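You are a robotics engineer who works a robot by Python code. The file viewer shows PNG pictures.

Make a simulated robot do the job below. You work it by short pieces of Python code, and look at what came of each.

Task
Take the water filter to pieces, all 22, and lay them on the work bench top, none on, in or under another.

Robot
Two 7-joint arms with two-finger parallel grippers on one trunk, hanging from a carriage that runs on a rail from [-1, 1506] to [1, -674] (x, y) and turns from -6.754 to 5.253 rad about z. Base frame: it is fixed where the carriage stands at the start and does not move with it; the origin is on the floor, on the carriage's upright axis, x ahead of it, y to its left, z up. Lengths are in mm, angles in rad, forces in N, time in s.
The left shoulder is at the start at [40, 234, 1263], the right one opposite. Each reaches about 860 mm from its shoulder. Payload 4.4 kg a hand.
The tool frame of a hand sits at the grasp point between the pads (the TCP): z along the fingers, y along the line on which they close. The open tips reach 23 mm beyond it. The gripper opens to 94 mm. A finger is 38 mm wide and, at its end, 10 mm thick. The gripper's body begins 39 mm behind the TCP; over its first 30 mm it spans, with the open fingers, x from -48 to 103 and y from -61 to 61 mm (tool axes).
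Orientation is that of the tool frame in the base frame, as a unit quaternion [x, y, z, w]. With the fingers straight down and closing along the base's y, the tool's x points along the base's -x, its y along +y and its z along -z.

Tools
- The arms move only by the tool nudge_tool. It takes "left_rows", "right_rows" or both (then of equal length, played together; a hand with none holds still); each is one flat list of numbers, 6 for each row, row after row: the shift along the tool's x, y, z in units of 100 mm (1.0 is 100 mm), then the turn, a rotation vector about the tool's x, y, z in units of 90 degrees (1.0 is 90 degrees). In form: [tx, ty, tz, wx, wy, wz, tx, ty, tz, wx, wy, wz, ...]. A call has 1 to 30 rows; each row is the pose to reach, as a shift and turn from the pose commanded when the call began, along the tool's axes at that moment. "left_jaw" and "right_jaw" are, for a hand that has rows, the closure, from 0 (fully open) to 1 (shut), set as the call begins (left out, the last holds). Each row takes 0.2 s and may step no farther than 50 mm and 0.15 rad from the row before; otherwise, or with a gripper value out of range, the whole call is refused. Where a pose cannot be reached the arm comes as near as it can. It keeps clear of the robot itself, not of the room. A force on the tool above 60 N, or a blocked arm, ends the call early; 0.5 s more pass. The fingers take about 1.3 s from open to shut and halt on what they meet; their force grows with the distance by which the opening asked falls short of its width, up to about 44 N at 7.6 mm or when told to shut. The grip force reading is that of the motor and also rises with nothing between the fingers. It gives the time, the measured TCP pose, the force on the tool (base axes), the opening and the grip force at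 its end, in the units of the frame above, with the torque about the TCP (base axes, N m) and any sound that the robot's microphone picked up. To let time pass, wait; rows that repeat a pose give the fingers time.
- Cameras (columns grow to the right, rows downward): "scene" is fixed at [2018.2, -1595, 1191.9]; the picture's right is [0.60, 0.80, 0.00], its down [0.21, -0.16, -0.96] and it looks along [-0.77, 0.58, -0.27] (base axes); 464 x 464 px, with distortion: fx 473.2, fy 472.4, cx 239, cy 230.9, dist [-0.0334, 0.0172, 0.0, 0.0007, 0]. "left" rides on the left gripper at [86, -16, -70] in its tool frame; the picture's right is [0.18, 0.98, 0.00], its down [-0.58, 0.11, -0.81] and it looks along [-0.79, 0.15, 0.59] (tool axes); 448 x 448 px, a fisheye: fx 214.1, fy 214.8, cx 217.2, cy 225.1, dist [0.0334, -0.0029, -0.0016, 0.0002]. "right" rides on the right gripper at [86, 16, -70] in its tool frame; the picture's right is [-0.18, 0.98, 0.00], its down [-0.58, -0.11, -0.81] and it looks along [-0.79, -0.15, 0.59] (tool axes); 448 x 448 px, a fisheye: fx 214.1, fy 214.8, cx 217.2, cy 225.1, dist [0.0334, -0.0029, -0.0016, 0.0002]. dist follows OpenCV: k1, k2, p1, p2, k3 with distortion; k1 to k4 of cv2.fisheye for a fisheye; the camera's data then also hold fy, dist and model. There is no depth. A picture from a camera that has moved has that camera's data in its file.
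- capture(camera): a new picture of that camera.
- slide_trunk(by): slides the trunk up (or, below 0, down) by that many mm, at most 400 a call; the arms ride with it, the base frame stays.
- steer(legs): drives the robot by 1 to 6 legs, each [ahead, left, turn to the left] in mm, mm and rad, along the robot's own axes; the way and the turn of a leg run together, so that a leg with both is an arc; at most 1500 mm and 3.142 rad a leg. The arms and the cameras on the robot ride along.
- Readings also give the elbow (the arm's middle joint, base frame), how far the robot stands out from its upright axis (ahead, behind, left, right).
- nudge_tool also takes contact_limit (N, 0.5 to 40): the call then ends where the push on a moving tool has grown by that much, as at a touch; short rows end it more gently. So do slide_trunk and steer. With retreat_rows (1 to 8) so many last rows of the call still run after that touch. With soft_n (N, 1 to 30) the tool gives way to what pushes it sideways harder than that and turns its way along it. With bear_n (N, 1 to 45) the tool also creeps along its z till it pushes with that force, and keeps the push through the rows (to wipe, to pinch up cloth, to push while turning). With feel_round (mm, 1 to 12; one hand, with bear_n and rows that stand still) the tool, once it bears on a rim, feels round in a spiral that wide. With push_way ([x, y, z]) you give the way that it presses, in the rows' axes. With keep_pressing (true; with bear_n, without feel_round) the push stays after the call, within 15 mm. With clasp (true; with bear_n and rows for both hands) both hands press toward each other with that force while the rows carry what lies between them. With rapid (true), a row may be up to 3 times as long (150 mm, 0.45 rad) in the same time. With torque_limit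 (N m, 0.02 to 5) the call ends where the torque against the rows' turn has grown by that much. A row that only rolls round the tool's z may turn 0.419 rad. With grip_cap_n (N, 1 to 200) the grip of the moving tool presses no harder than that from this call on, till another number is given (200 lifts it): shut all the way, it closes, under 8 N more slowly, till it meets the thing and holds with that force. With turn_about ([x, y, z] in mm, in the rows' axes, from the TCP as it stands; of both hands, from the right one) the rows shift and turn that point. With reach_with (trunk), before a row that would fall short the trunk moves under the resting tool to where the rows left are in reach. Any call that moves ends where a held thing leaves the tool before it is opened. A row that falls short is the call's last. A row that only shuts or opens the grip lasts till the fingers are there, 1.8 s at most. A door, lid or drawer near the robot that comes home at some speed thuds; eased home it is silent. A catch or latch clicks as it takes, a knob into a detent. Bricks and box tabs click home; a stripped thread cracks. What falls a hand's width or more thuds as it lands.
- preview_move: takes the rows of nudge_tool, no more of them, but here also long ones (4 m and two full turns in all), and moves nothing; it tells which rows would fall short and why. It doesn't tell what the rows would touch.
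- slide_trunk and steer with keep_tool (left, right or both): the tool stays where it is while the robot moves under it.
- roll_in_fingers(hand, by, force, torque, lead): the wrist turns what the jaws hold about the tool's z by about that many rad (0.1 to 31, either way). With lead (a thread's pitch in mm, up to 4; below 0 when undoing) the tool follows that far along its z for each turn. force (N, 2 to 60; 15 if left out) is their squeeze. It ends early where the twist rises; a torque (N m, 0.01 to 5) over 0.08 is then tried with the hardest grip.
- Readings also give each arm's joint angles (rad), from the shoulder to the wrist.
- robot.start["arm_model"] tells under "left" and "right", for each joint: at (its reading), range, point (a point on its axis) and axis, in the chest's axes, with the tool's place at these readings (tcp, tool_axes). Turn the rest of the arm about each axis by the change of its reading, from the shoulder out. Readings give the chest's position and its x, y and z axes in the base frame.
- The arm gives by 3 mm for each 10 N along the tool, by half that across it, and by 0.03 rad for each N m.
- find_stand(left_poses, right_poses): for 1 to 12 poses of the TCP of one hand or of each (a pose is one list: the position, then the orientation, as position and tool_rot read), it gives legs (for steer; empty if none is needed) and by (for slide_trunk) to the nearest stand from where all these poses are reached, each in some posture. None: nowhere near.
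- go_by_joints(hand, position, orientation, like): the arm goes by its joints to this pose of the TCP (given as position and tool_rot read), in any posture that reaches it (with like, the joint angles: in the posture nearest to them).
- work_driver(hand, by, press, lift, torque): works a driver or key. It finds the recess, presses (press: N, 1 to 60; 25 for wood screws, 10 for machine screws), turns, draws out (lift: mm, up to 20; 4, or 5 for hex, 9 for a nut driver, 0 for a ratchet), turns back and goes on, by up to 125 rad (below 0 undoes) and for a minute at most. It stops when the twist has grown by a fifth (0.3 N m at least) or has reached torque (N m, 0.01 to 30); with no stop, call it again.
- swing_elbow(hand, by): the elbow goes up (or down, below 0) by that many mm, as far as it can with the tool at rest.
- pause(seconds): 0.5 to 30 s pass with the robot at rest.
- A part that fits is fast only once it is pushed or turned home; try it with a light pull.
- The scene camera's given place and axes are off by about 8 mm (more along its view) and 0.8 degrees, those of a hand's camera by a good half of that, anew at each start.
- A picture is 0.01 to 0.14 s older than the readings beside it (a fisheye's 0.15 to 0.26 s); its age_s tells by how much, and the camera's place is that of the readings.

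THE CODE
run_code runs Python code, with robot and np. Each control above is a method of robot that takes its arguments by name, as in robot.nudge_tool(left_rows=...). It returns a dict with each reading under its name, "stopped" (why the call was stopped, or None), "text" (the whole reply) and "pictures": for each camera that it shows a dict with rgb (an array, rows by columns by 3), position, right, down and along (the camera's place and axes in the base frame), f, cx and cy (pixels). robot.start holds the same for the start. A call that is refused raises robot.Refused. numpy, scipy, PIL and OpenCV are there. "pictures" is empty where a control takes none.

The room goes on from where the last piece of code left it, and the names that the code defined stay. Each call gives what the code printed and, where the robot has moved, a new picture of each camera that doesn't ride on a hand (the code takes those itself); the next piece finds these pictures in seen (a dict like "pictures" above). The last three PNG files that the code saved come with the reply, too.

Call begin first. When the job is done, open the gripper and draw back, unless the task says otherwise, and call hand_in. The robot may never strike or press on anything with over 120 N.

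Request:
begin()

```text
The code runs in /workdir/runs/start0.
time_s: 0.0
left_position: [529.3, -0.9, 1188.8]
left_tool_rot: [0.0, 1.0, 0.0, 0.0]
left_force: [-0.8, -0.2, 0.1]
left_torque: [0.0, -0.03, 0.04]
left_width: 94.2
left_finger_force: 0.0
left_joint angles: [1.412, 0.178, -1.089, 1.529, 1.377, -2.011, 1.271]
left_elbow: [410.8, 271.7, 1216.2]
right_position: [404.4, -321.6, 1156.6]
right_tool_rot: [0.0, 1.0, 0.0, 0.0]
right_force: [0.1, -0.3, -0.1]
right_torque: [-0.02, 0.02, -0.02]
right_width: 94.1
right_finger_force: 0.1
right_joint angles: [1.019, 1.073, -0.712, 2.187, -1.578, 2.011, -2.14]
right_elbow: [218.2, -551.7, 1178.8]
trunk travel left (down, up): [-400.0, 370.0]
robot x, y, heading: [0.2, 2.7, -0.002]
stands out: [577.0, 94.0, 349.0, 636.0]
chest position: [0.5, 1.2, 1263.5]
chest axes: [[1.0, 0.0, 0.0], [0.0, 1.0, 0.0], [0.0, 0.0, 1.0]]
at 0 s; pictures: scene
```

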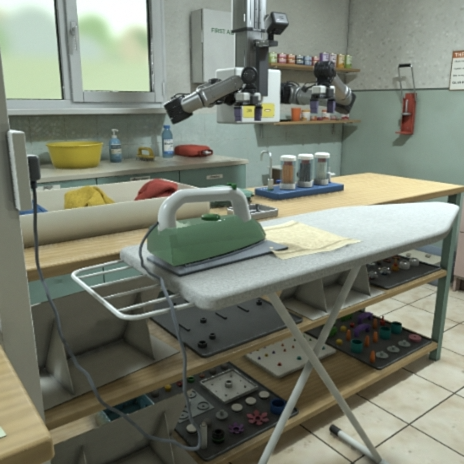

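```python
import numpy as np, cv2, json
from PIL import Image
print(robot.start.keys())
print(robot.start['arm_model'])
def save(p,name,scale=2):
    im=Image.fromarray(p['rgb'])
    im=im.resize((int(im.width*scale),int(im.height*scale)),Image.LANCZOS)
    im.save(name)
for c in ['left','right','scene']:
    r=robot.capture(camera=c)
    p=r['pictures'][c]
    print({k:v for k,v in p.items() if k!='rgb'})
    save(p,c+'.png',2 if c!='scene' else 3)
print(r['text'])
```

```text
dict_keys(['stopped', 'text', 'time_s', 'left_position', 'left_tool_rot', 'left_force', 'left_torque', 'left_width', 'left_finger_force', 'left_joint angles', 'left_elbow', 'right_position', 'right_tool_rot', 'right_force', 'right_torque', 'right_width', 'right_finger_force', 'right_joint angles', 'right_elbow', 'trunk travel left (down, up)', 'robot x, y, heading', 'stands out', 'chest position', 'chest axes', 'pictures', 'arm_model'])
{'left': {'at': [1.41145, 0.17767, -1.08978, 1.52978, 1.37776, -2.0101, 1.2706], 'range': [[-1.15192, 2.96706], [-0.40143, 2.56563], [-2.56563, 2.56563], [0.03491, 2.51327], [-2.86234, 2.86234], [-2.00713, 2.00713], [-3.00197, 3.00197]], 'point': [[40.0, 161.4, 0.0], [40.0, 234.4, 0.0], [149.2, 254.2, -17.5], [411.1, 273.3, -45.0], [469.0, 189.9, -6.1], [528.3, -1.5, 88.0], [528.3, -1.5, 33.0]], 'axis': [[0.0, -1.0, 0.0], [0.1587, 0.0, 0.9873], [-0.9718, -0.1768, 0.1562], [-0.0599, -0.4554, -0.8883], [-0.2678, 0.8646, -0.4251], [-0.9552, -0.2959, 0.0001], [0.0001, -0.0001, 1.0]], 'slides': [False, False, False, False, False, False, False], 'tcp': [528.3, -1.5, -74.0], 'tool_axes': [[-1.0, -0.0001, 0.0001], [-0.0001, 1.0, 0.0001], [-0.0001, 0.0001, -1.0]]}, 'right': {'at': [1.01892, 1.0732, -0.71227, 2.18742, -1.57725, 2.00992, -2.14047], 'range': [[-1.15192, 2.96706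], [-0.40143, 2.56563], [-2.56563, 2.56563], [0.03491, 2.51327], [-2.86234, 2.86234], [-2.00713, 2.00713], [-3.00197, 3.00197]], 'point': [[40.0, -161.4, 0.0], [40.0, -234.3, 0.0], [85.7, -333.1, -28.1], [219.9, -553.7, -83.0], [297.1, -491.0, -38.9], [405.1, -322.2, 55.2], [405.1, -322.3, 0.2]], 'axis': [[0.0, -1.0, 0.0], [-0.5243, 0.0, -0.8515], [0.4064, -0.8787, -0.2503], [-0.2237, -0.3613, 0.9052], [0.4877, 0.7626, 0.4249], [-0.8424, 0.5389, -0.0003], [0.0001, -0.0005, -1.0]], 'slides': [False, False, False, False, False, False, False], 'tcp': [405.1, -322.3, -106.8], 'tool_axes': [[-1.0, -0.0005, -0.0001], [-0.0005, 1.0, -0.0005], [0.0001, -0.0005, -1.0]]}}
{'position': array([ 441.2,  -17.8, 1258.1]), 'right': array([-1.849e-01,  9.828e-01,  1.000e-04]), 'down': array([0.5821, 0.1095, 0.8057]), 'along': array([ 0.7918,  0.1491, -0.5923]), 'f': 214.1, 'cx': 217.2, 'cy': 225.1, 'fy': 214.8, 'dist': array([ 0.0334, -0.0029, -0.0016,  0.0002]), 'model': 'fisheye', 'age_s': 0.211}
{'position': array([ 317.9, -306.1, 1225.2]), 'right': array([ 0.1842,  0.9829, -0.0017]), 'down': array([ 0.5808, -0.1074,  0.807 ]), 'along': array([ 0.7929, -0.1496, -0.5906]), 'f': 214.1, 'cx': 217.2, 'cy': 225.1, 'fy': 214.8, 'dist': array([ 0.0334, -0.0029, -0.0016,  0.0002]), 'model': 'fisheye', 'age_s': 0.234}
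{'position': array([ 2018.2, -1595. ,  1191.9]), 'right': array([0.6025, 0.7981, 0.    ]), 'down': array([ 0.2117, -0.1598, -0.9642]), 'along': array([-0.7695,  0.5809, -0.2653]), 'f': 473.2, 'cx': 239.0, 'cy': 230.9, 'fy': 472.4, 'dist': array([-0.0334,  0.0172,  0.    ,  0.0007,  0.    ]), 'model': 'radial', 'age_s': 0.04}
taken
at 0 s; pictures: left.png, right.png, scene.png
```

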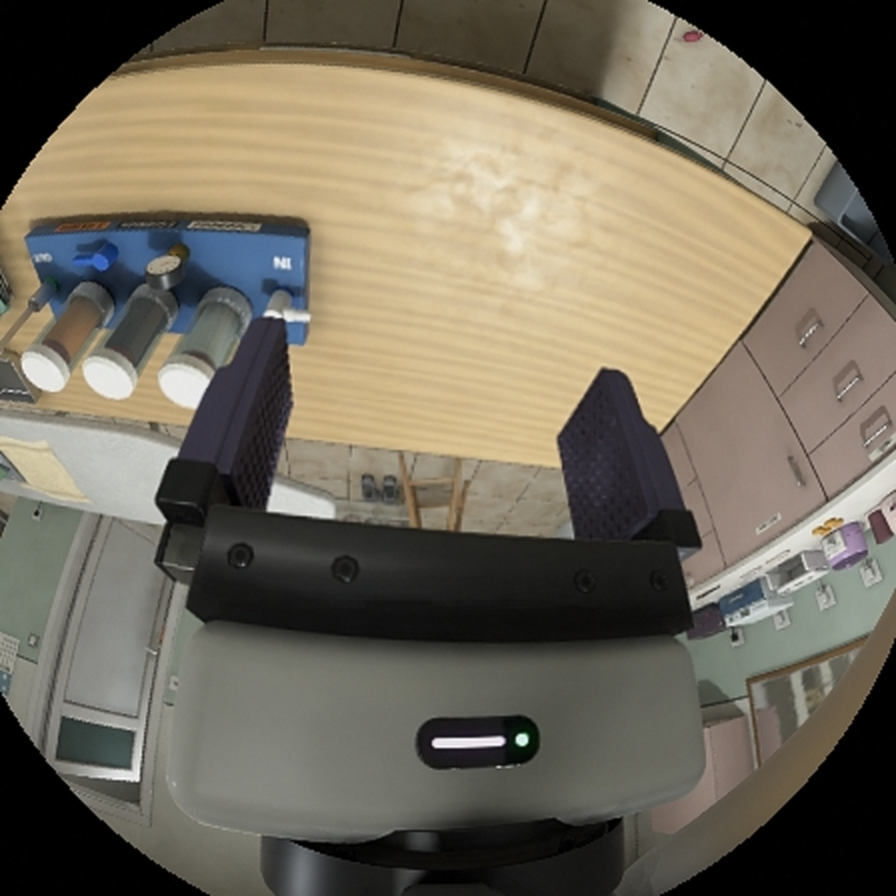

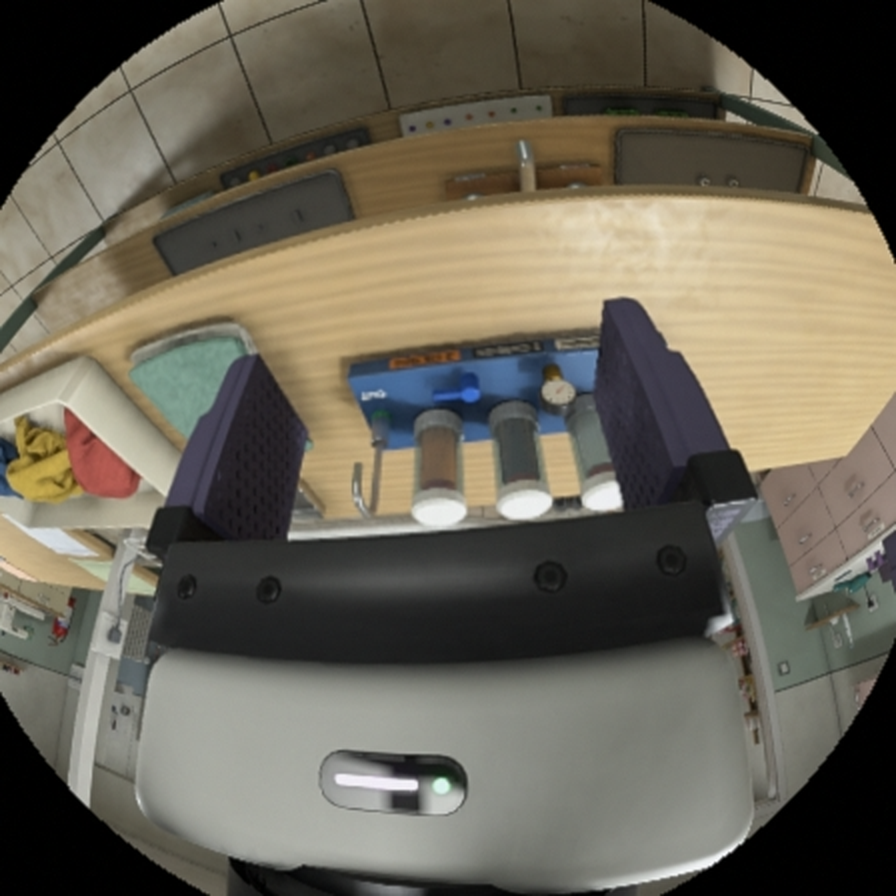

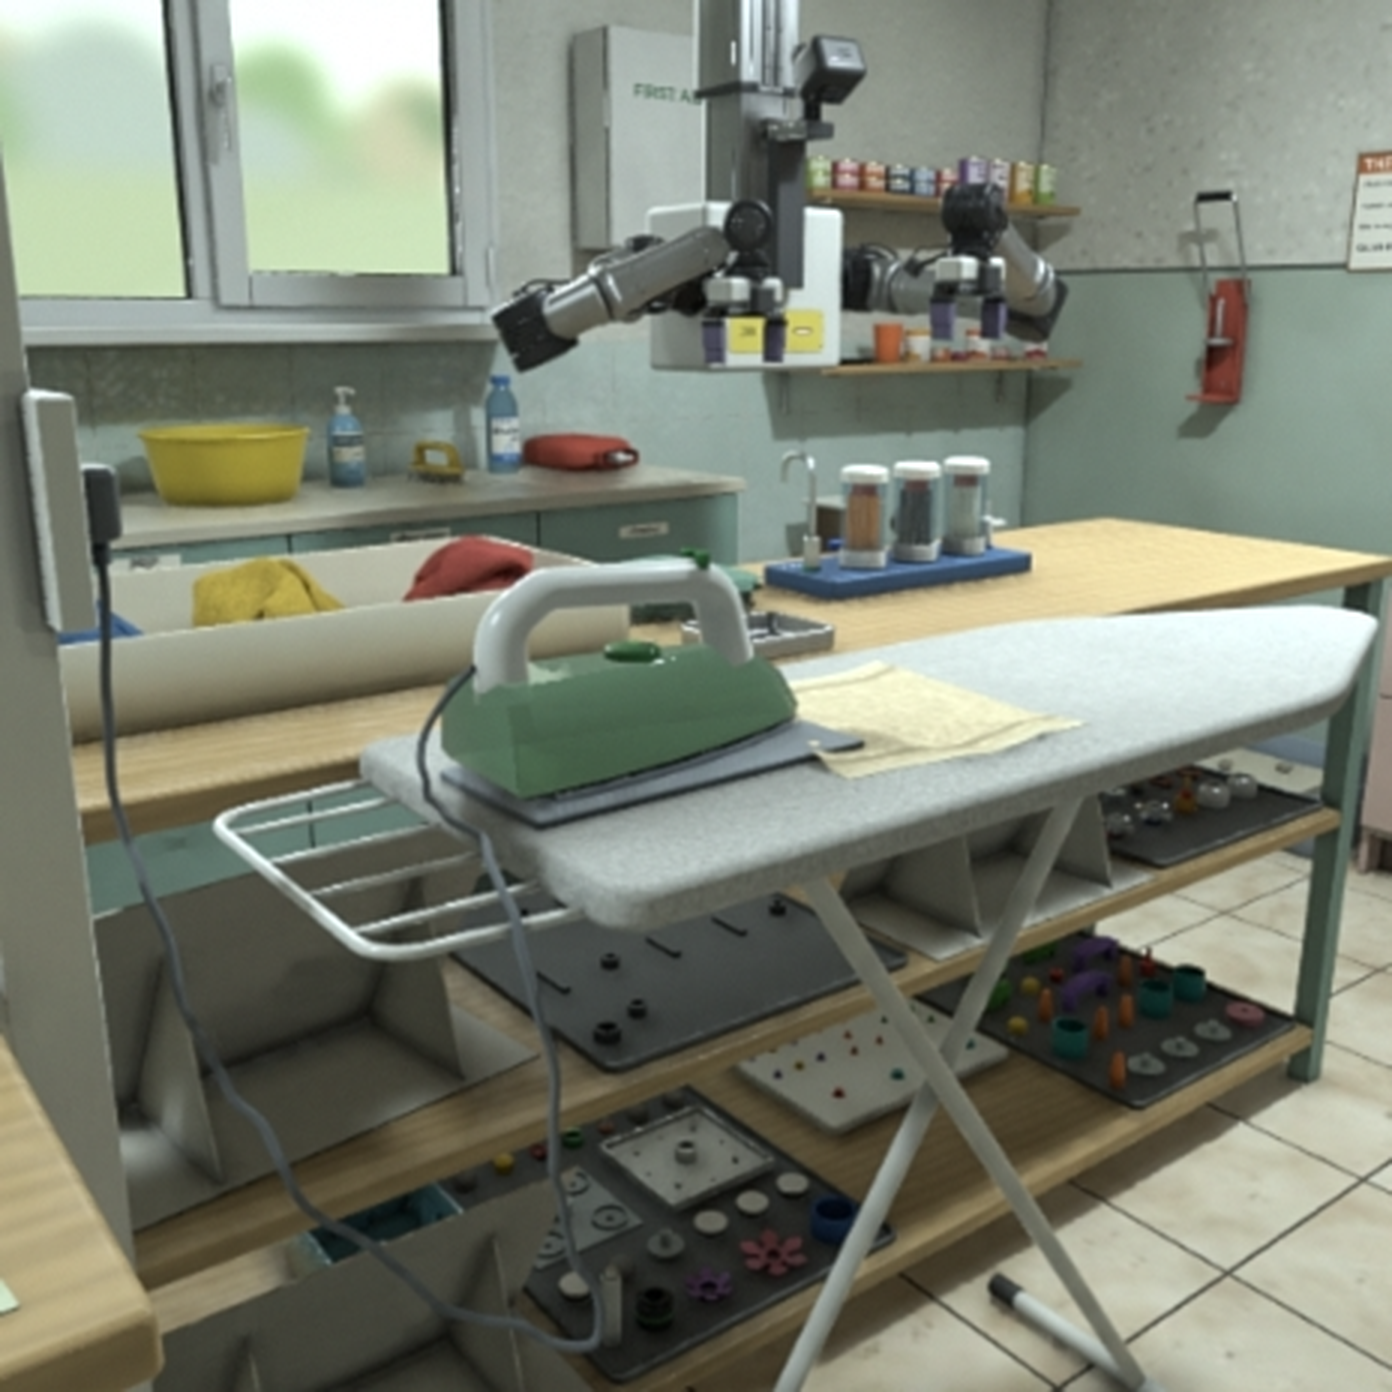

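```python
from scipy.spatial.transform import Rotation as Rot, Slerp
import time
S={'last':robot.start}
def rays(p,uv):
    uv=np.asarray(uv,float).reshape(-1,1,2)
    K=np.array([[p['f'],0,p['cx']],[0,p.get('fy',p['f']),p['cy']],[0,0,1]])
    if p.get('model')=='fisheye':
        x=(uv[:,0,0]-p['cx'])/p['f']; y=(uv[:,0,1]-p['cy'])/p['fy']
        td=np.hypot(x,y); k=p['dist']; t=td.copy()
        for _ in range(20):
            f=t*(1+k[0]*t**2+k[1]*t**4+k[2]*t**6+k[3]*t**8)-td
            df=1+3*k[0]*t**2+5*k[1]*t**4+7*k[2]*t**6+9*k[3]*t**8
            t=t-f/df
        s=np.sin(t)/np.maximum(td,1e-9)
        d=np.stack([x*s,y*s,np.cos(t)],1)
    else:
        n=cv2.undistortPoints(uv,K,np.array(p['dist'])).reshape(-1,2)
        d=np.c_[n,np.ones(len(n))]; d/=np.linalg.norm(d,axis=1)[:,None]
    M=np.array([p['right'],p['down'],p['along']])
    return d@M
def proj(p,P):
    P=np.asarray(P,float); sh=P.shape[:-1]; P=P.reshape(-1,3)
    M=np.array([p['right'],p['down'],p['along']])
    c=(P-p['position'])@M.T
    if p.get('model')=='fisheye':
        r=np.hypot(c[:,0],c[:,1]); t=np.arctan2(r,c[:,2]); k=p['dist']
        td=t*(1+k[0]*t**2+k[1]*t**4+k[2]*t**6+k[3]*t**8)
        s=td/np.maximum(r,1e-9)
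        uv=np.stack([p['cx']+p['f']*c[:,0]*s,p['cy']+p['fy']*c[:,1]*s],1)
    else:
        x=c[:,0]/c[:,2];y=c[:,1]/c[:,2];k=p['dist'];r2=x*x+y*y
        g=1+k[0]*r2+k[1]*r2**2+k[4]*r2**3
        xd=x*g+2*k[2]*x*y+k[3]*(r2+2*x*x); yd=y*g+k[2]*(r2+2*y*y)+2*k[3]*x*y
        uv=np.stack([p['cx']+p['f']*xd,p['cy']+p['fy']*yd],1)
    return uv.reshape(sh+(2,))
def hitz(p,uv,z):
    d=rays(p,uv); t=(z-p['position'][2])/d[:,2]
    return p['position']+d*t[:,None]
def tri(obs):
    A=np.zeros((3,3));b=np.zeros(3)
    for p,uv in obs:
        d=rays(p,[uv])[0]; M=np.eye(3)-np.outer(d,d); A+=M; b+=M@p['position']
    X=np.linalg.solve(A,b)
    return X,[np.round(proj(p,X)-np.array(uv),1) for p,uv in obs]
def view(p,target,fov=50,N=900,up=(0,0,1),name=None):
    a=np.array(target,float)-p['position']; a/=np.linalg.norm(a)
    r=np.cross(a,up); r/=np.linalg.norm(r); d=np.cross(a,r)
    f=N/2/np.tan(np.radians(fov)/2)
    u,v=np.meshgrid(np.arange(N)-(N-1)/2,np.arange(N)-(N-1)/2)
    P=p['position']+(a*f+u[...,None]*r+v[...,None]*d)
    uv=proj(p,P).astype(np.float32)
    im=cv2.remap(p['rgb'],uv[...,0],uv[...,1],cv2.INTER_CUBIC)
    q=dict(rgb=im,position=p['position'],right=r,down=d,along=a,f=f,fy=f,cx=(N-1)/2,cy=(N-1)/2,dist=np.zeros(5),model='radial')
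    if name: Image.fromarray(im).save(name)
    return q
PL=robot.capture(camera='left')['pictures']['left']
PR=robot.capture(camera='right')['pictures']['right']
PS=robot.capture(camera='scene')['pictures']['scene']
for n,l,r,s in [('cap3',(45,368),(438,508),(864,470)),('cap2',(108,377),(523,502),(916,466)),('cap1',(183,383),(603,494),(967,461))]:
    print(n,tri([(PL,np.array(l)/2),(PR,np.array(r)/2),(PS,np.array(s)/3)]))
print(tri([(PL,np.array((27,233))/2),(PR,np.array((349,378))/2),(PS,np.array((765,567))/3)]))
```

```text
cap3 (array([ 724.37598551, -382.44871145,  995.7111583 ]), [array([-1. , -0.3]), array([-1.7, -2. ]), array([ 1.8, -0.8])])
cap2 (array([ 724.72855289, -290.71157215,  997.75294573]), [array([-0.8, -1.7]), array([-2.4, -2.1]), array([ 2.2, -1.6])])
cap1 (array([ 724.91167047, -201.52731508,  998.67973332]), [array([-0.3, -1.1]), array([-1.9, -2.2]), array([ 1.4, -1.6])])
(array([ 632.96084844, -469.25069183,  868.35514371]), [array([-0.2,  1.1]), array([-1.2, -1.8]), array([ 0.7, -0.3])])
at 0 s; pictures: none, as the robot has not moved
```

```python
def upd(r):
    if 'left_position' in r: S['last']=r
    return r
def pose(h):
    r=S['last']; return np.array(r[h+'_position'],float), Rot.from_quat(r[h+'_tool_rot'])
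def Rdown(yaw=0,pitch=0):
    # yaw (deg) about base z ; pitch (deg) >0 tilts the fingers back toward the camera side (camera looks more down)
    return Rot.from_euler('z',yaw,degrees=True)*Rot.from_euler('y',pitch,degrees=True)*Rot.from_quat([0,1,0,0])
def mkrows(h,wps,step=40,astep=0.13):
    p0,R0=pose(h); rows=[]; pa,Ra=p0,R0
    for pb,Rb in wps:
        pb=pa if pb is None else np.array(pb,float); Rb=Ra if Rb is None else Rb
        rv=(Ra.inv()*Rb).as_rotvec()
        n=max(1,int(np.ceil(max(np.linalg.norm(pb-pa)/step,np.linalg.norm(rv)/astep))))
        for i in range(1,n+1):
            p=pa+(pb-pa)*i/n; R=Ra*Rot.from_rotvec(rv*i/n)
            rows.append((p,R))
        pa,Ra=pb,Rb
    return rows
def flat(h,rows):
    p0,R0=pose(h); out=[]
    for p,R in rows:
        out+=list(R0.inv().apply(p-p0)/100)+list((R0.inv()*R).as_rotvec()/(np.pi/2))
    return [float(x) for x in out]
def brief(h,r=None):
    r=r or S['last']
    p,R=np.array(r[h+'_position']),Rot.from_quat(r[h+'_tool_rot'])
    M=R.as_matrix()
    print(f"t={r['time_s']} {h} p={p} z={np.round(M[:,2],3)} y={np.round(M[:,1],3)} F={r[h+'_force']} T={r[h+'_torque']} w={r[h+'_width']} ff={r[h+'_finger_force']} stop={r['stopped']}")
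    ex=[l for l in r['text'].split('\n') if not l.startswith(('time_s','left_','right_','trunk travel','robot x','stands out','chest '))]
    if ex and any(e.strip() for e in ex): print('   >>',' | '.join(ex))
def move(h,wps,jaw=None,step=40,astep=0.13,hold=0,quiet=False,**kw):
    rows=mkrows(h,wps,step,astep); rows+= [rows[-1]]*hold
    while rows:
        ch,rows=rows[:30],rows[30:]
        a={h+'_rows':flat(h,ch)}
        if jaw is not None: a[h+'_jaw']=float(jaw)
        r=upd(robot.nudge_tool(**a,**kw))
        if r['stopped']: break
    if not quiet or r['stopped']: brief(h,r)
    return r
def go(h,p=None,R=None,**kw): return move(h,[(p,R)],**kw)
def prev(h,wps):
    rows=[(np.array(p,float),R) for p,R in wps]
    r=robot.preview_move(**{h+'_rows':flat(h,rows)}); print(r['text']); return r
def jaw(h,w,**kw):
    r=upd(robot.nudge_tool(**{h+'_rows':[0.]*6,h+'_jaw':float(np.clip(1-w/94.2,0,1))},**kw)); brief(h,r); return r
PIC=[]
def cap(c):
    p=robot.capture(camera=c)['pictures'][c]; PIC.append(p); p['id']=len(PIC)-1
    if c!='scene': p['pose']=pose(c)
    return p
view(PR,[700,-300,920],70,name='a.png'); view(PL,[700,-300,920],60,name='b.png'); view(PS,[700,-300,920],14,name='c.png')
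prev('right',[([500,-290,1100],Rdown(0,0))])
```

```text
every row is in reach
at 0 s; pictures: scene, a.png, b.png, c.png
```

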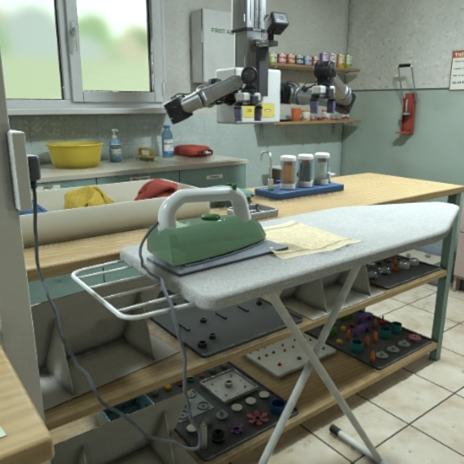

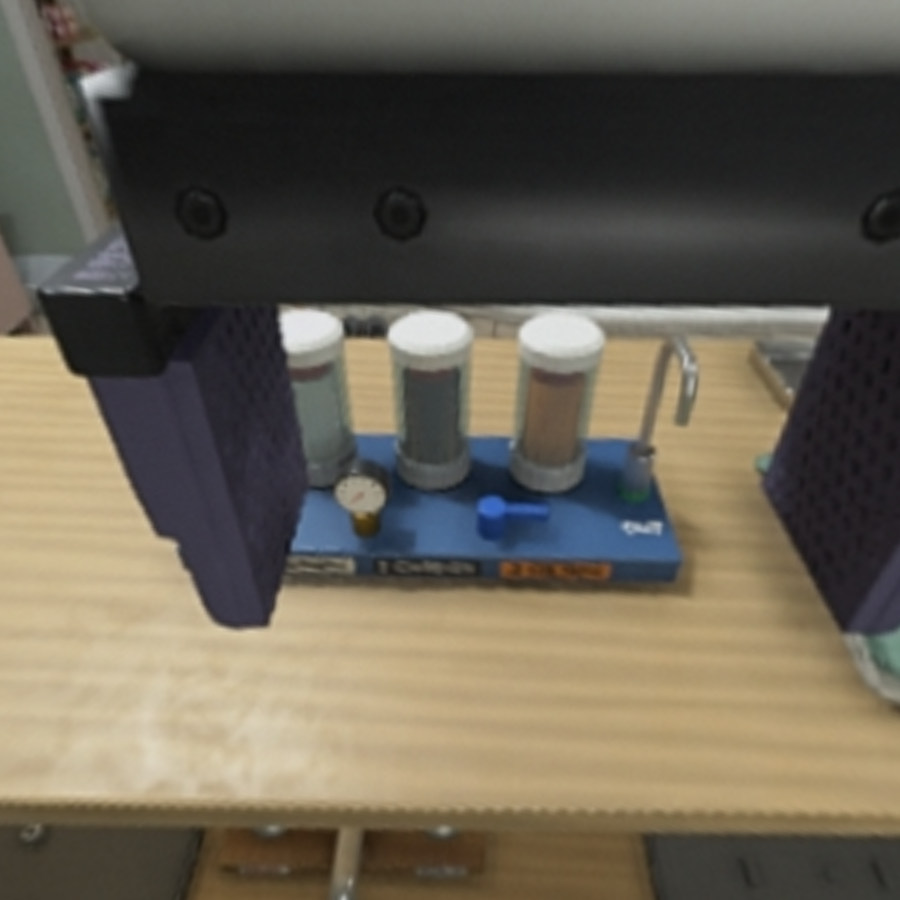

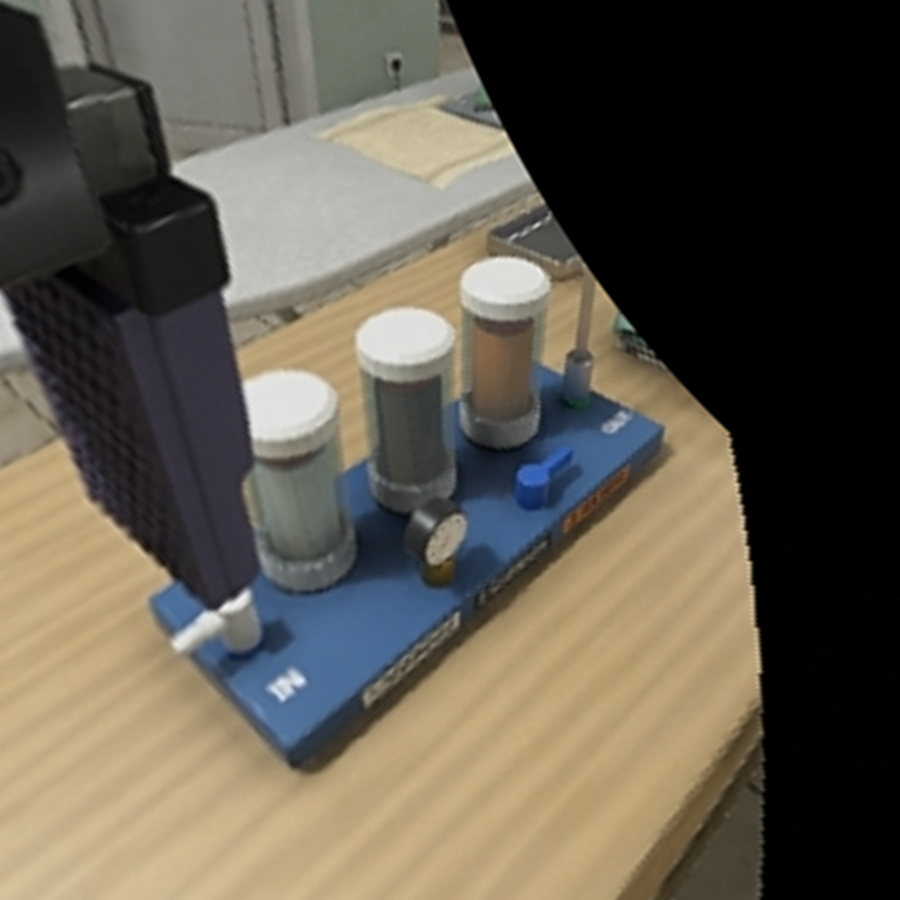

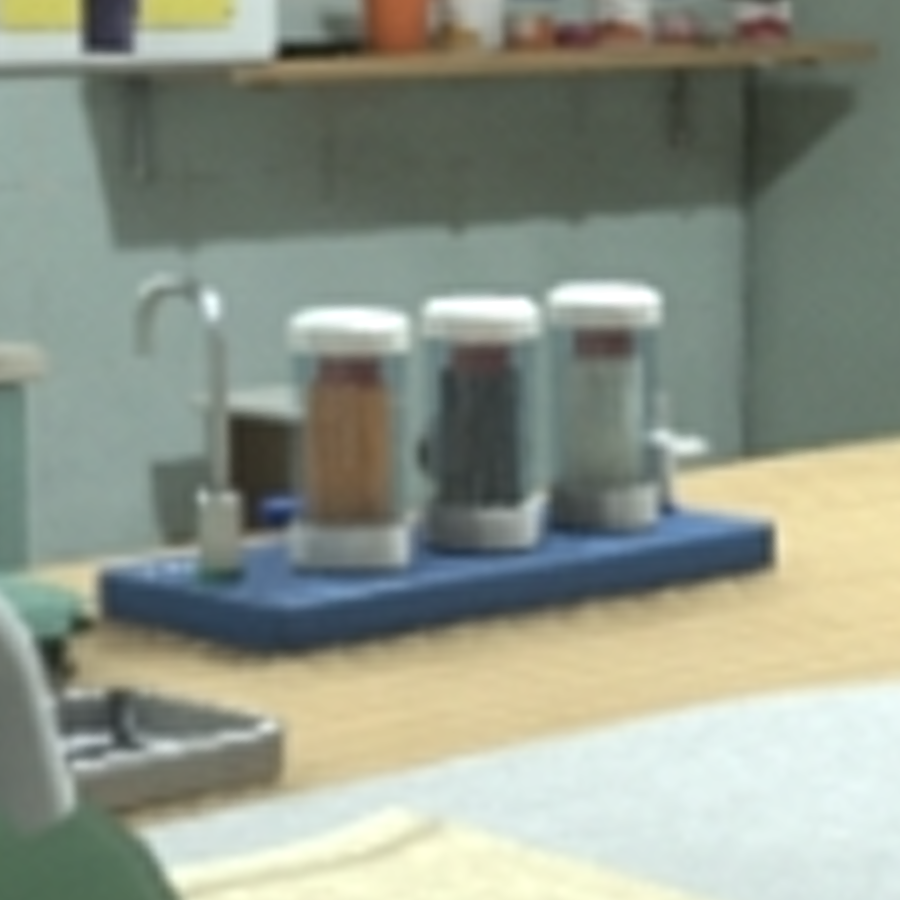

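```python
upd(robot.pause(seconds=0.5))
prev('right',[([560,-300,1060],Rdown(0,0))])
prev('right',[([560,-300,980],Rdown(0,0))])
r=go('right',[560,-300,1000],Rdown(0,0))
p=cap('right'); save(p,'a.png'); view(p,[700,-290,910],75,N=1100,name='b.png')
print(r['text'])
```

```text
every row is in reach
every row is in reach
t=2.1 right p=[ 561.2 -299.8  999.3] z=[-0.004  0.    -1.   ] y=[0. 1. 0.] F=[0.0, 0.0, 0.1] T=[-0.01, 0.04, -0.01] w=94.1 ff=0.0 stop=None
   >> right joints allow a turn about the tool's z of: [5.585, -0.524]
time_s: 2.1
left_position: [529.4, -0.6, 1188.8]
left_tool_rot: [0.0, 1.0, 0.0, 0.0]
left_force: [-0.9, -0.5, -0.2]
left_torque: [0.0, -0.02, 0.04]
left_width: 94.2
left_finger_force: 0.1
left_joint angles: [1.415, 0.176, -1.087, 1.529, 1.381, -2.012, 1.271]
left_elbow: [410.1, 272.7, 1217.7]
right_position: [561.2, -299.8, 999.3]
right_tool_rot: [0.0, 1.0, 0.0, -0.002]
right_force: [0.0, 0.0, 0.1]
right_torque: [-0.01, 0.04, -0.01]
right_width: 94.1
right_finger_force: 0.0
right_joint angles: [1.073, 0.805, -1.103, 1.595, -1.904, 1.672, -2.449]
right_elbow: [290.6, -488.3, 1137.7]
right joints allow a turn about the tool's z of: [5.585, -0.524]
trunk travel left (down, up): [-400.0, 370.0]
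robot x, y, heading: [0.2, 2.7, -0.002]
stands out: [616.0, 94.0, 348.0, 567.0]
chest position: [0.1, 0.9, 1260.5]
chest axes: [[1.0, 0.0, 0.0001], [0.0, 1.0, 0.0003], [-0.0001, -0.0003, 1.0]]
at 2 s; pictures: scene, a.png, b.png
```

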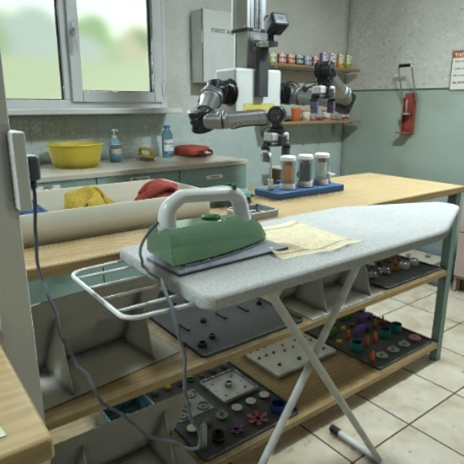

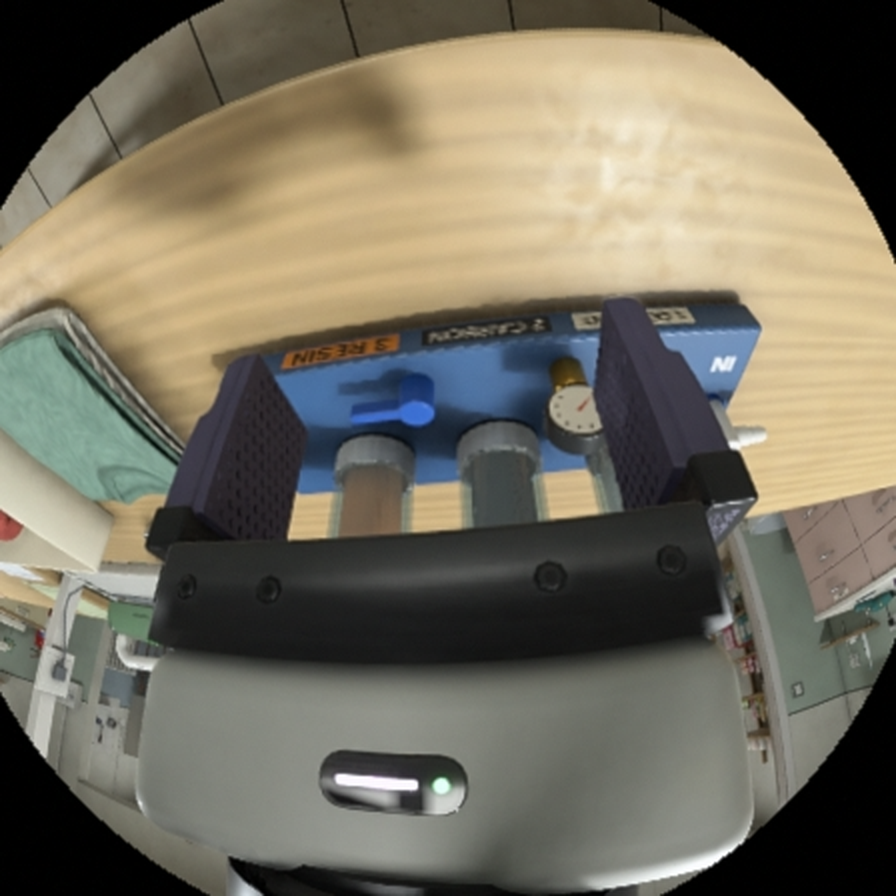

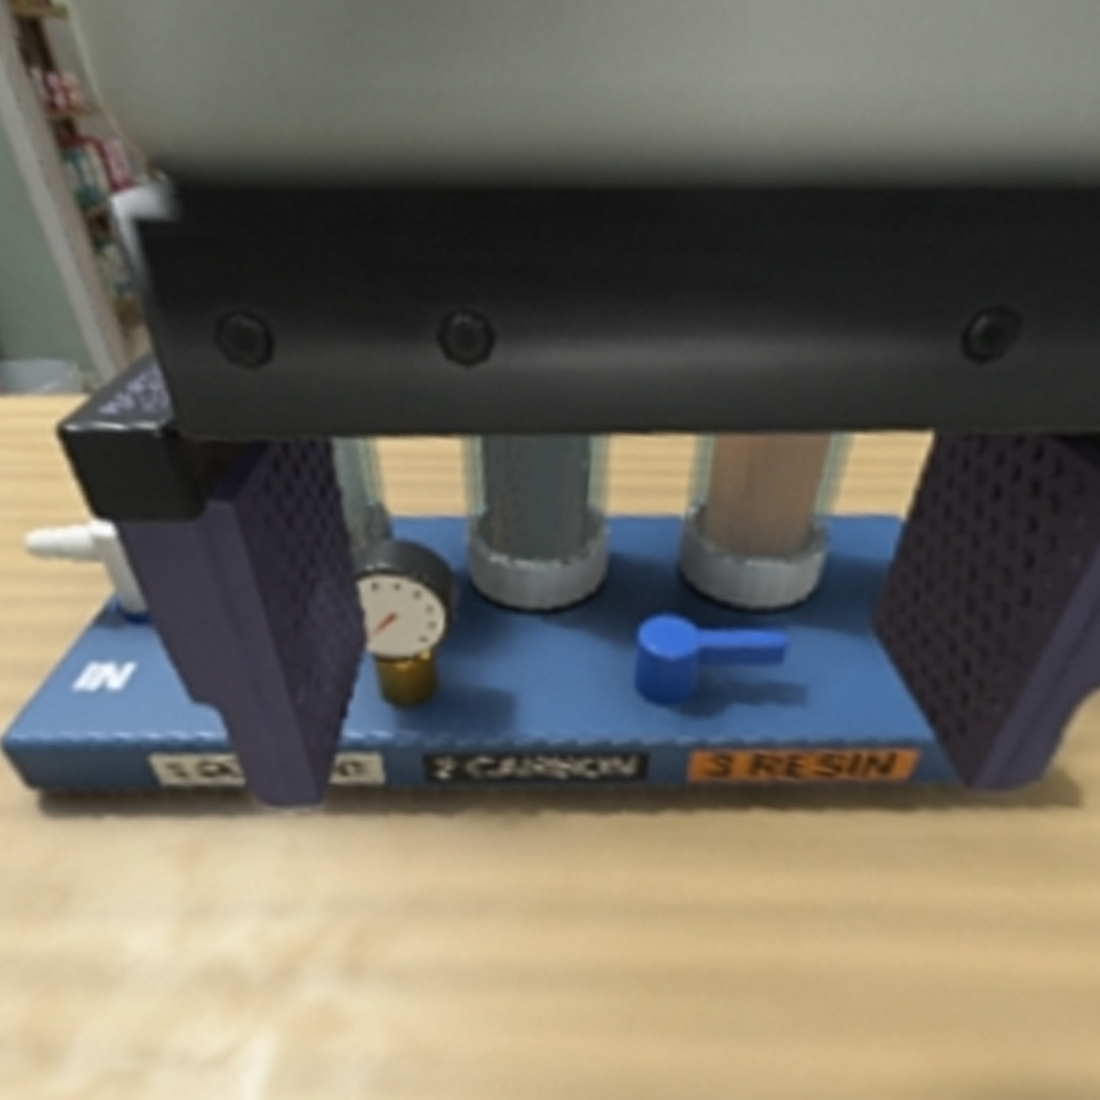

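```python
r=go('right',[610,-290,1010],Rdown(0,-32))
pA=cap('right'); view(pA,[700,-290,925],80,N=1100,name='a.png')
r=go('right',[610,-400,1010],Rdown(0,-32))
pB=cap('right'); view(pB,[700,-400,925],65,N=1100,name='b.png')
r=go('right',[610,-180,1010],Rdown(0,-32))
pC=cap('right'); view(pC,[700,-180,925],65,N=1100,name='c.png')
```

```text
t=3.6 right p=[ 608.4 -290.3 1010.1] z=[ 0.531  0.001 -0.848] y=[0.003 1.    0.003] F=[0.2, -0.9, -1.8] T=[0.0, -0.01, 0.02] w=94.1 ff=0.0 stop=None
   >> right joints allow a turn about the tool's z of: [5.934, -0.873]
t=4.7 right p=[ 611.7 -396.6 1010.1] z=[ 0.536  0.011 -0.844] y=[-0.014  1.     0.004] F=[0.4, 7.4, 1.0] T=[0.05, -0.03, 0.23] w=93.1 ff=0.0 stop=None
   >> right joints allow a turn about the tool's z of: [6.283, -0.524]
t=6.5 right p=[ 612.5 -186.1 1009.7] z=[ 0.527 -0.012 -0.85 ] y=[ 0.01   1.    -0.007] F=[0.5, 0.1, 0.3] T=[0.01, -0.01, -0.02] w=94.2 ff=0.1 stop=None
   >> right joints allow a turn about the tool's z of: [5.585, -1.571]
at 6 s; pictures: scene, a.png, b.png, c.png
```

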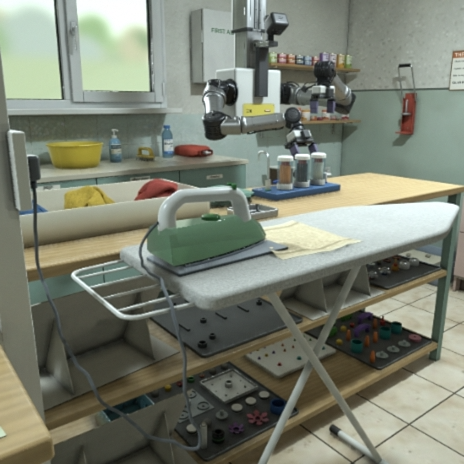

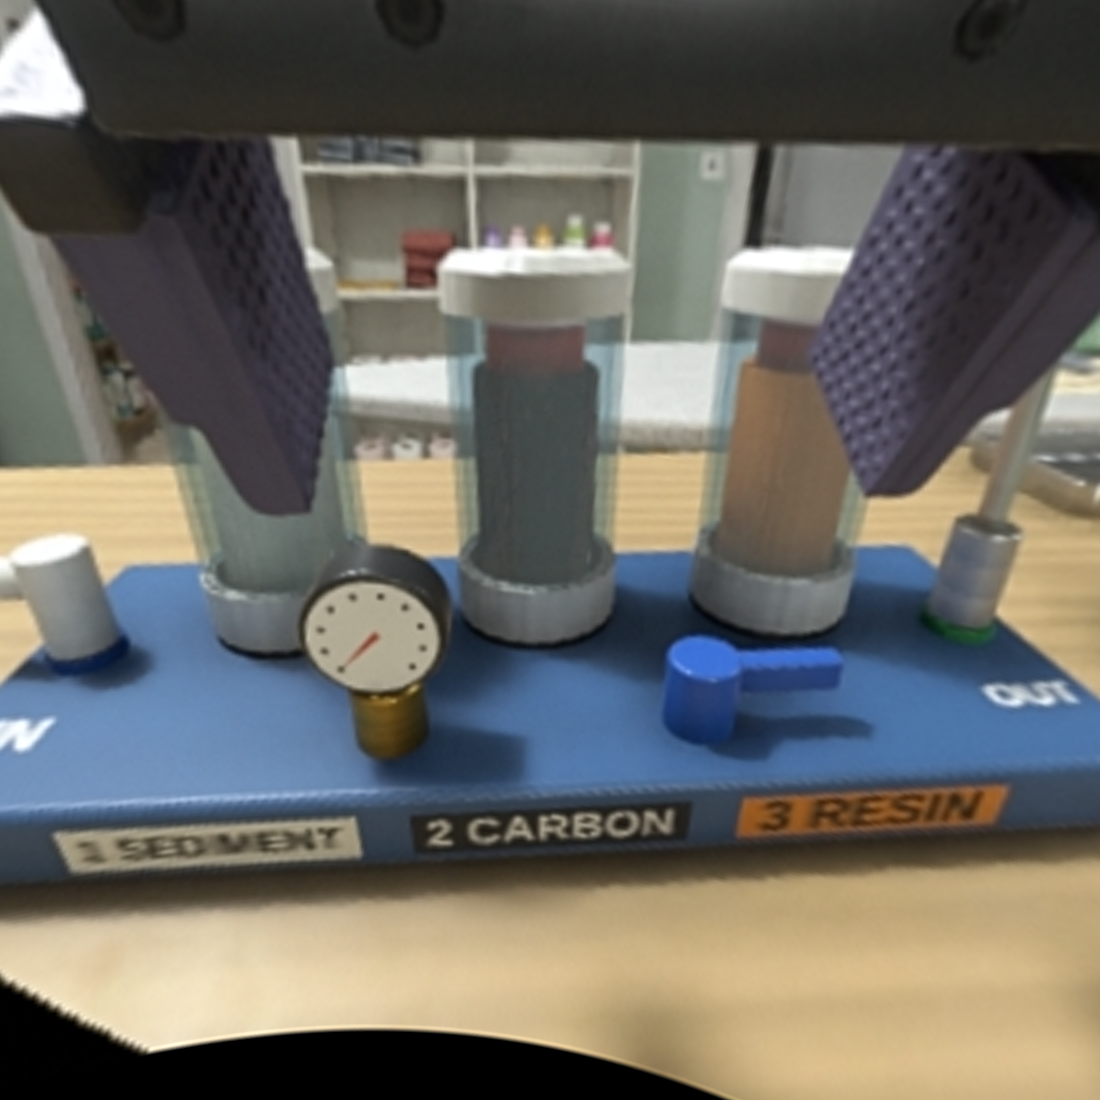

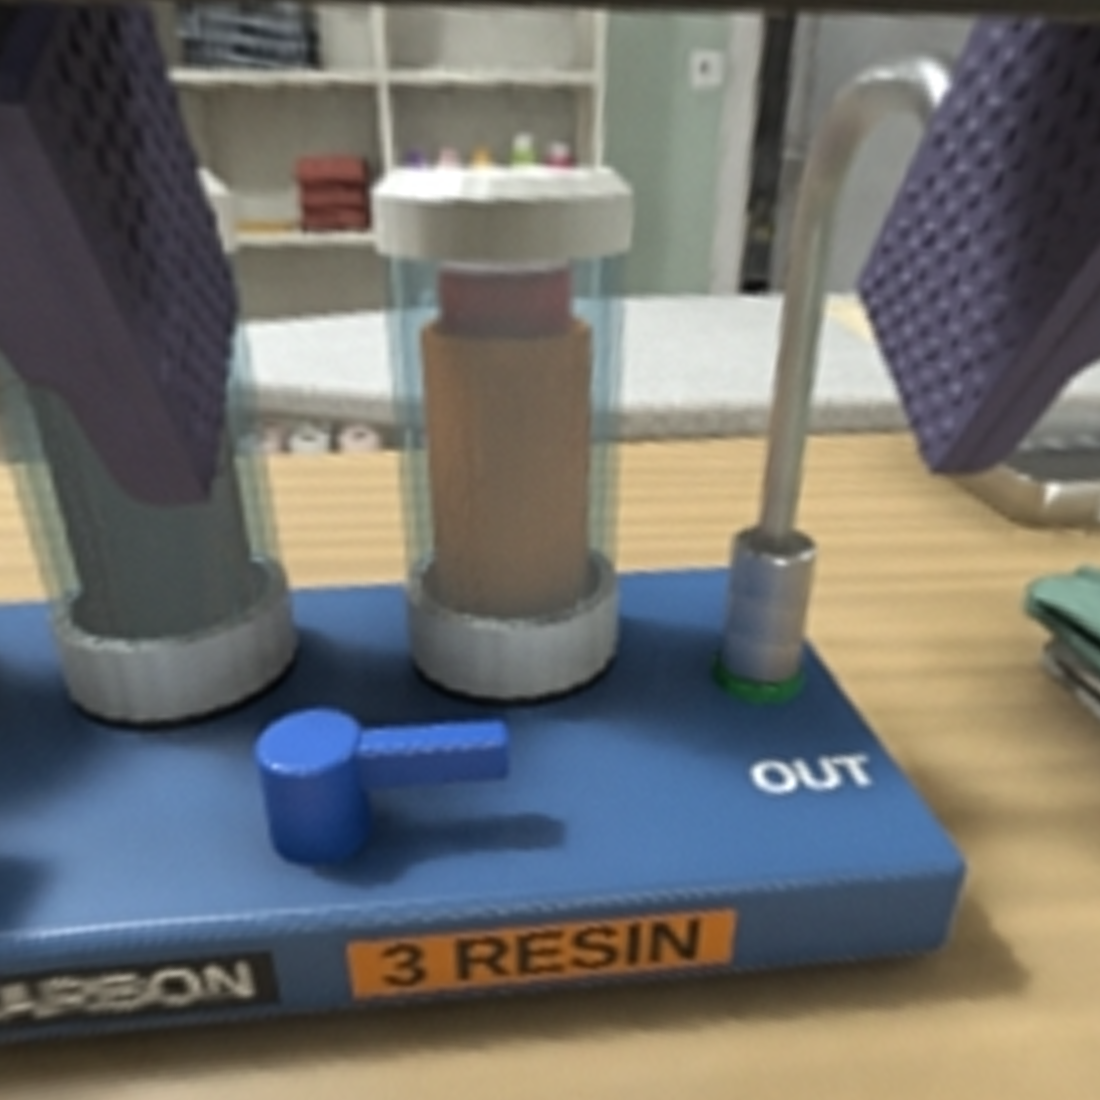

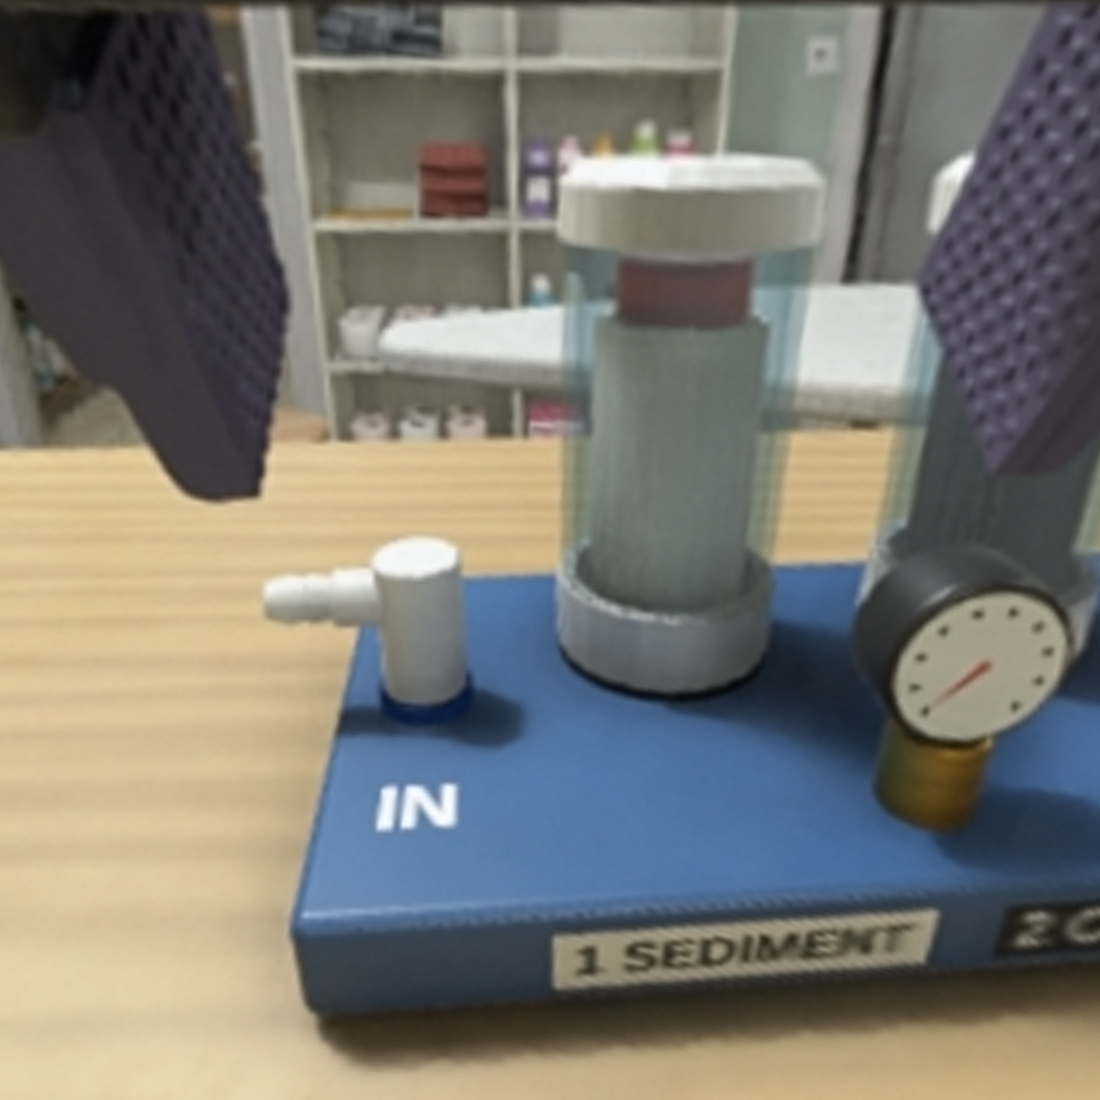

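```python
PS2=cap('scene')
a=view(PS,[700,-300,920],14,N=800)['rgb']; b=view(PS2,[700,-300,920],14,N=800)['rgb']
Image.fromarray(np.hstack([a,b])).save('a.png')
print(S['last']['text'])
```

```text
time_s: 6.5
left_position: [528.8, -3.1, 1187.7]
left_tool_rot: [0.0, 1.0, 0.0, 0.0]
left_force: [-0.5, -0.6, -0.5]
left_torque: [0.02, 0.02, 0.01]
left_width: 94.2
left_finger_force: 0.0
left_joint angles: [1.415, 0.176, -1.087, 1.529, 1.381, -2.012, 1.271]
left_elbow: [410.1, 272.7, 1217.7]
right_position: [612.5, -186.1, 1009.7]
right_tool_rot: [0.004, 0.962, -0.005, 0.274]
right_force: [0.5, 0.1, 0.3]
right_torque: [0.01, -0.01, -0.02]
right_width: 94.2
right_finger_force: 0.1
right_joint angles: [1.051, 0.639, -1.161, 1.731, -2.436, 1.405, -2.147]
right_elbow: [321.8, -433.5, 1111.9]
right joints allow a turn about the tool's z of: [5.585, -1.571]
trunk travel left (down, up): [-400.0, 370.0]
robot x, y, heading: [0.2, 2.7, -0.002]
stands out: [641.0, 94.0, 348.0, 515.0]
chest position: [-0.1, -0.1, 1261.2]
chest axes: [[1.0, -0.0001, -0.0001], [0.0001, 1.0, -0.0005], [0.0001, 0.0005, 1.0]]
at 6 s; pictures: a.png
```

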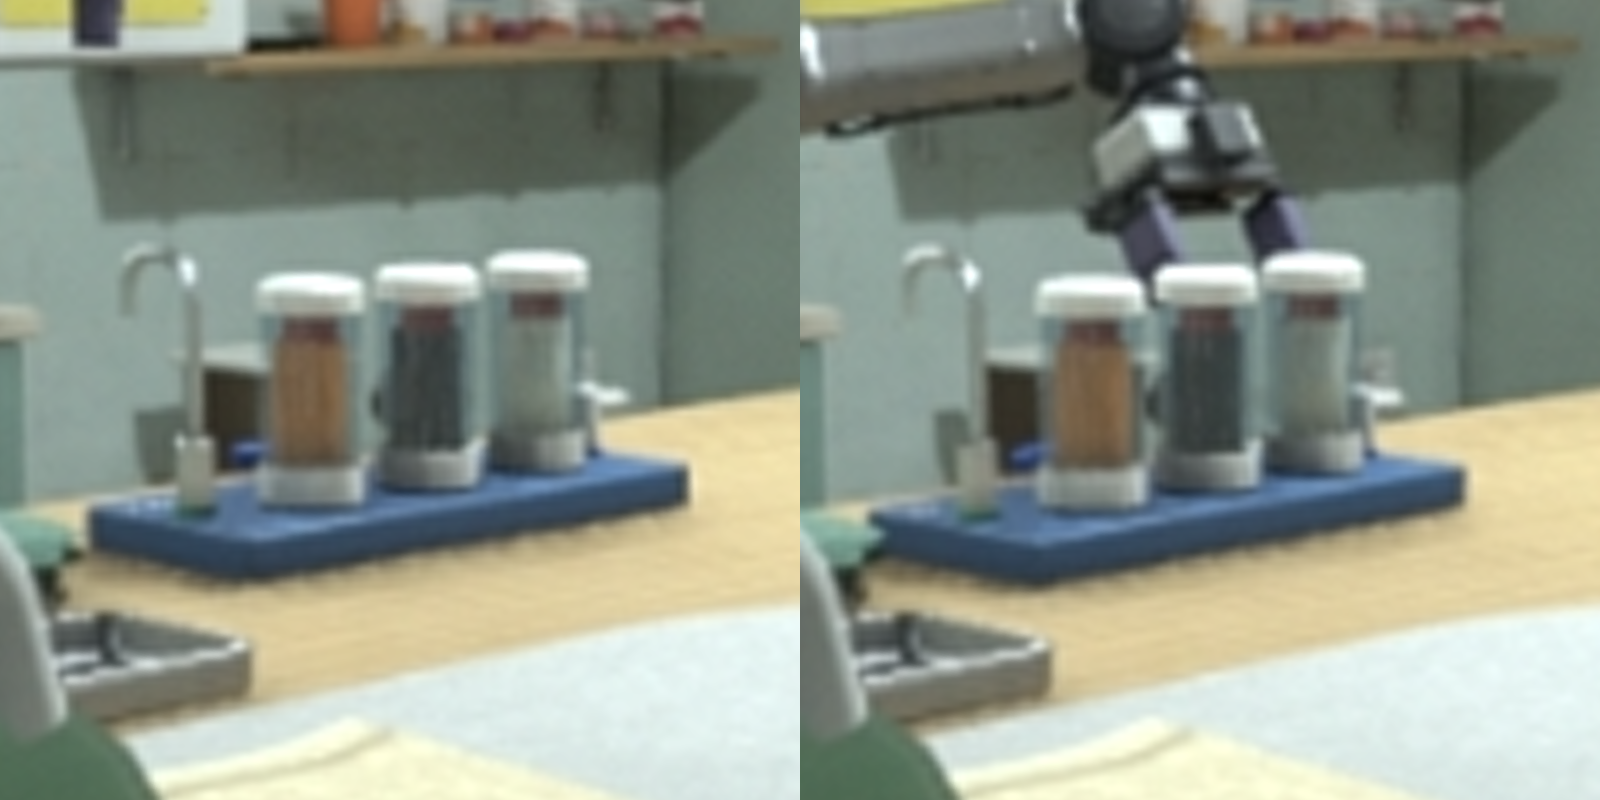

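```python
r=go('right',[560,-200,1120],Rdown(0,-25))
r=upd(robot.steer(legs=[[0,-170,0]])); print(r['text'])
r=upd(robot.steer(legs=[[0,0,0.3]])); print(r['text'])
```

```text
t=7.8 right p=[ 561.7 -197.8 1118.7] z=[ 0.427  0.001 -0.904] y=[-0.004  1.    -0.001] F=[-0.3, 0.0, 0.4] T=[0.03, 0.04, -0.01] w=94.2 ff=0.1 stop=None
   >> right joints allow a turn about the tool's z of: [5.411, -0.873]
time_s: 9.7
left_position: [528.4, -171.1, 1188.8]
left_tool_rot: [0.0, 1.0, 0.0, 0.0]
left_force: [-0.7, -0.1, -0.1]
left_torque: [-0.01, -0.02, 0.0]
left_width: 94.2
left_finger_force: 0.1
left_joint angles: [1.412, 0.178, -1.089, 1.529, 1.377, -2.011, 1.271]
left_elbow: [410.3, 102.3, 1216.0]
right_position: [560.4, -368.3, 1118.6]
right_tool_rot: [-0.002, 0.976, 0.0, 0.219]
right_force: [0.1, 0.0, 0.0]
right_torque: [0.0, 0.03, -0.01]
right_width: 94.2
right_finger_force: 0.1
right_joint angles: [1.182, 0.714, -1.045, 1.927, -2.159, 1.691, -2.135]
right_elbow: [325.0, -630.2, 1161.9]
trunk travel left (down, up): [-400.0, 370.0]
robot x, y, heading: [-0.4, -170.8, -0.004]
stands out: [587.0, 94.0, 349.0, 538.0]
chest position: [0.1, -169.7, 1262.4]
chest axes: [[1.0, -0.0002, 0.0], [0.0002, 1.0, 0.0003], [0.0, -0.0003, 1.0]]
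time_s: 11.2
left_position: [505.5, -16.8, 1188.7]
left_tool_rot: [-0.148, 0.989, -0.001, -0.001]
left_force: [1.3, 0.2, -0.8]
left_torque: [-0.01, -0.02, -0.03]
left_width: 94.2
left_finger_force: 0.0
left_joint angles: [1.412, 0.178, -1.089, 1.531, 1.379, -2.011, 1.271]
left_elbow: [313.9, 211.2, 1217.9]
right_position: [594.1, -194.8, 1120.6]
right_tool_rot: [-0.147, 0.965, 0.032, 0.217]
right_force: [0.7, 0.2, 0.1]
right_torque: [0.02, 0.04, 0.02]
right_width: 94.2
right_finger_force: 0.0
right_joint angles: [1.182, 0.714, -1.045, 1.927, -2.159, 1.691, -2.133]
right_elbow: [444.3, -515.7, 1165.3]
trunk travel left (down, up): [-400.0, 370.0]
robot x, y, heading: [2.9, -169.0, 0.302]
stands out: [587.0, 94.0, 348.0, 539.0]
chest position: [0.2, -170.7, 1263.1]
chest axes: [[0.9558, 0.294, -0.0001], [-0.294, 0.9558, -0.0004], [0.0, 0.0004, 1.0]]
at 11 s; pictures: scene
```

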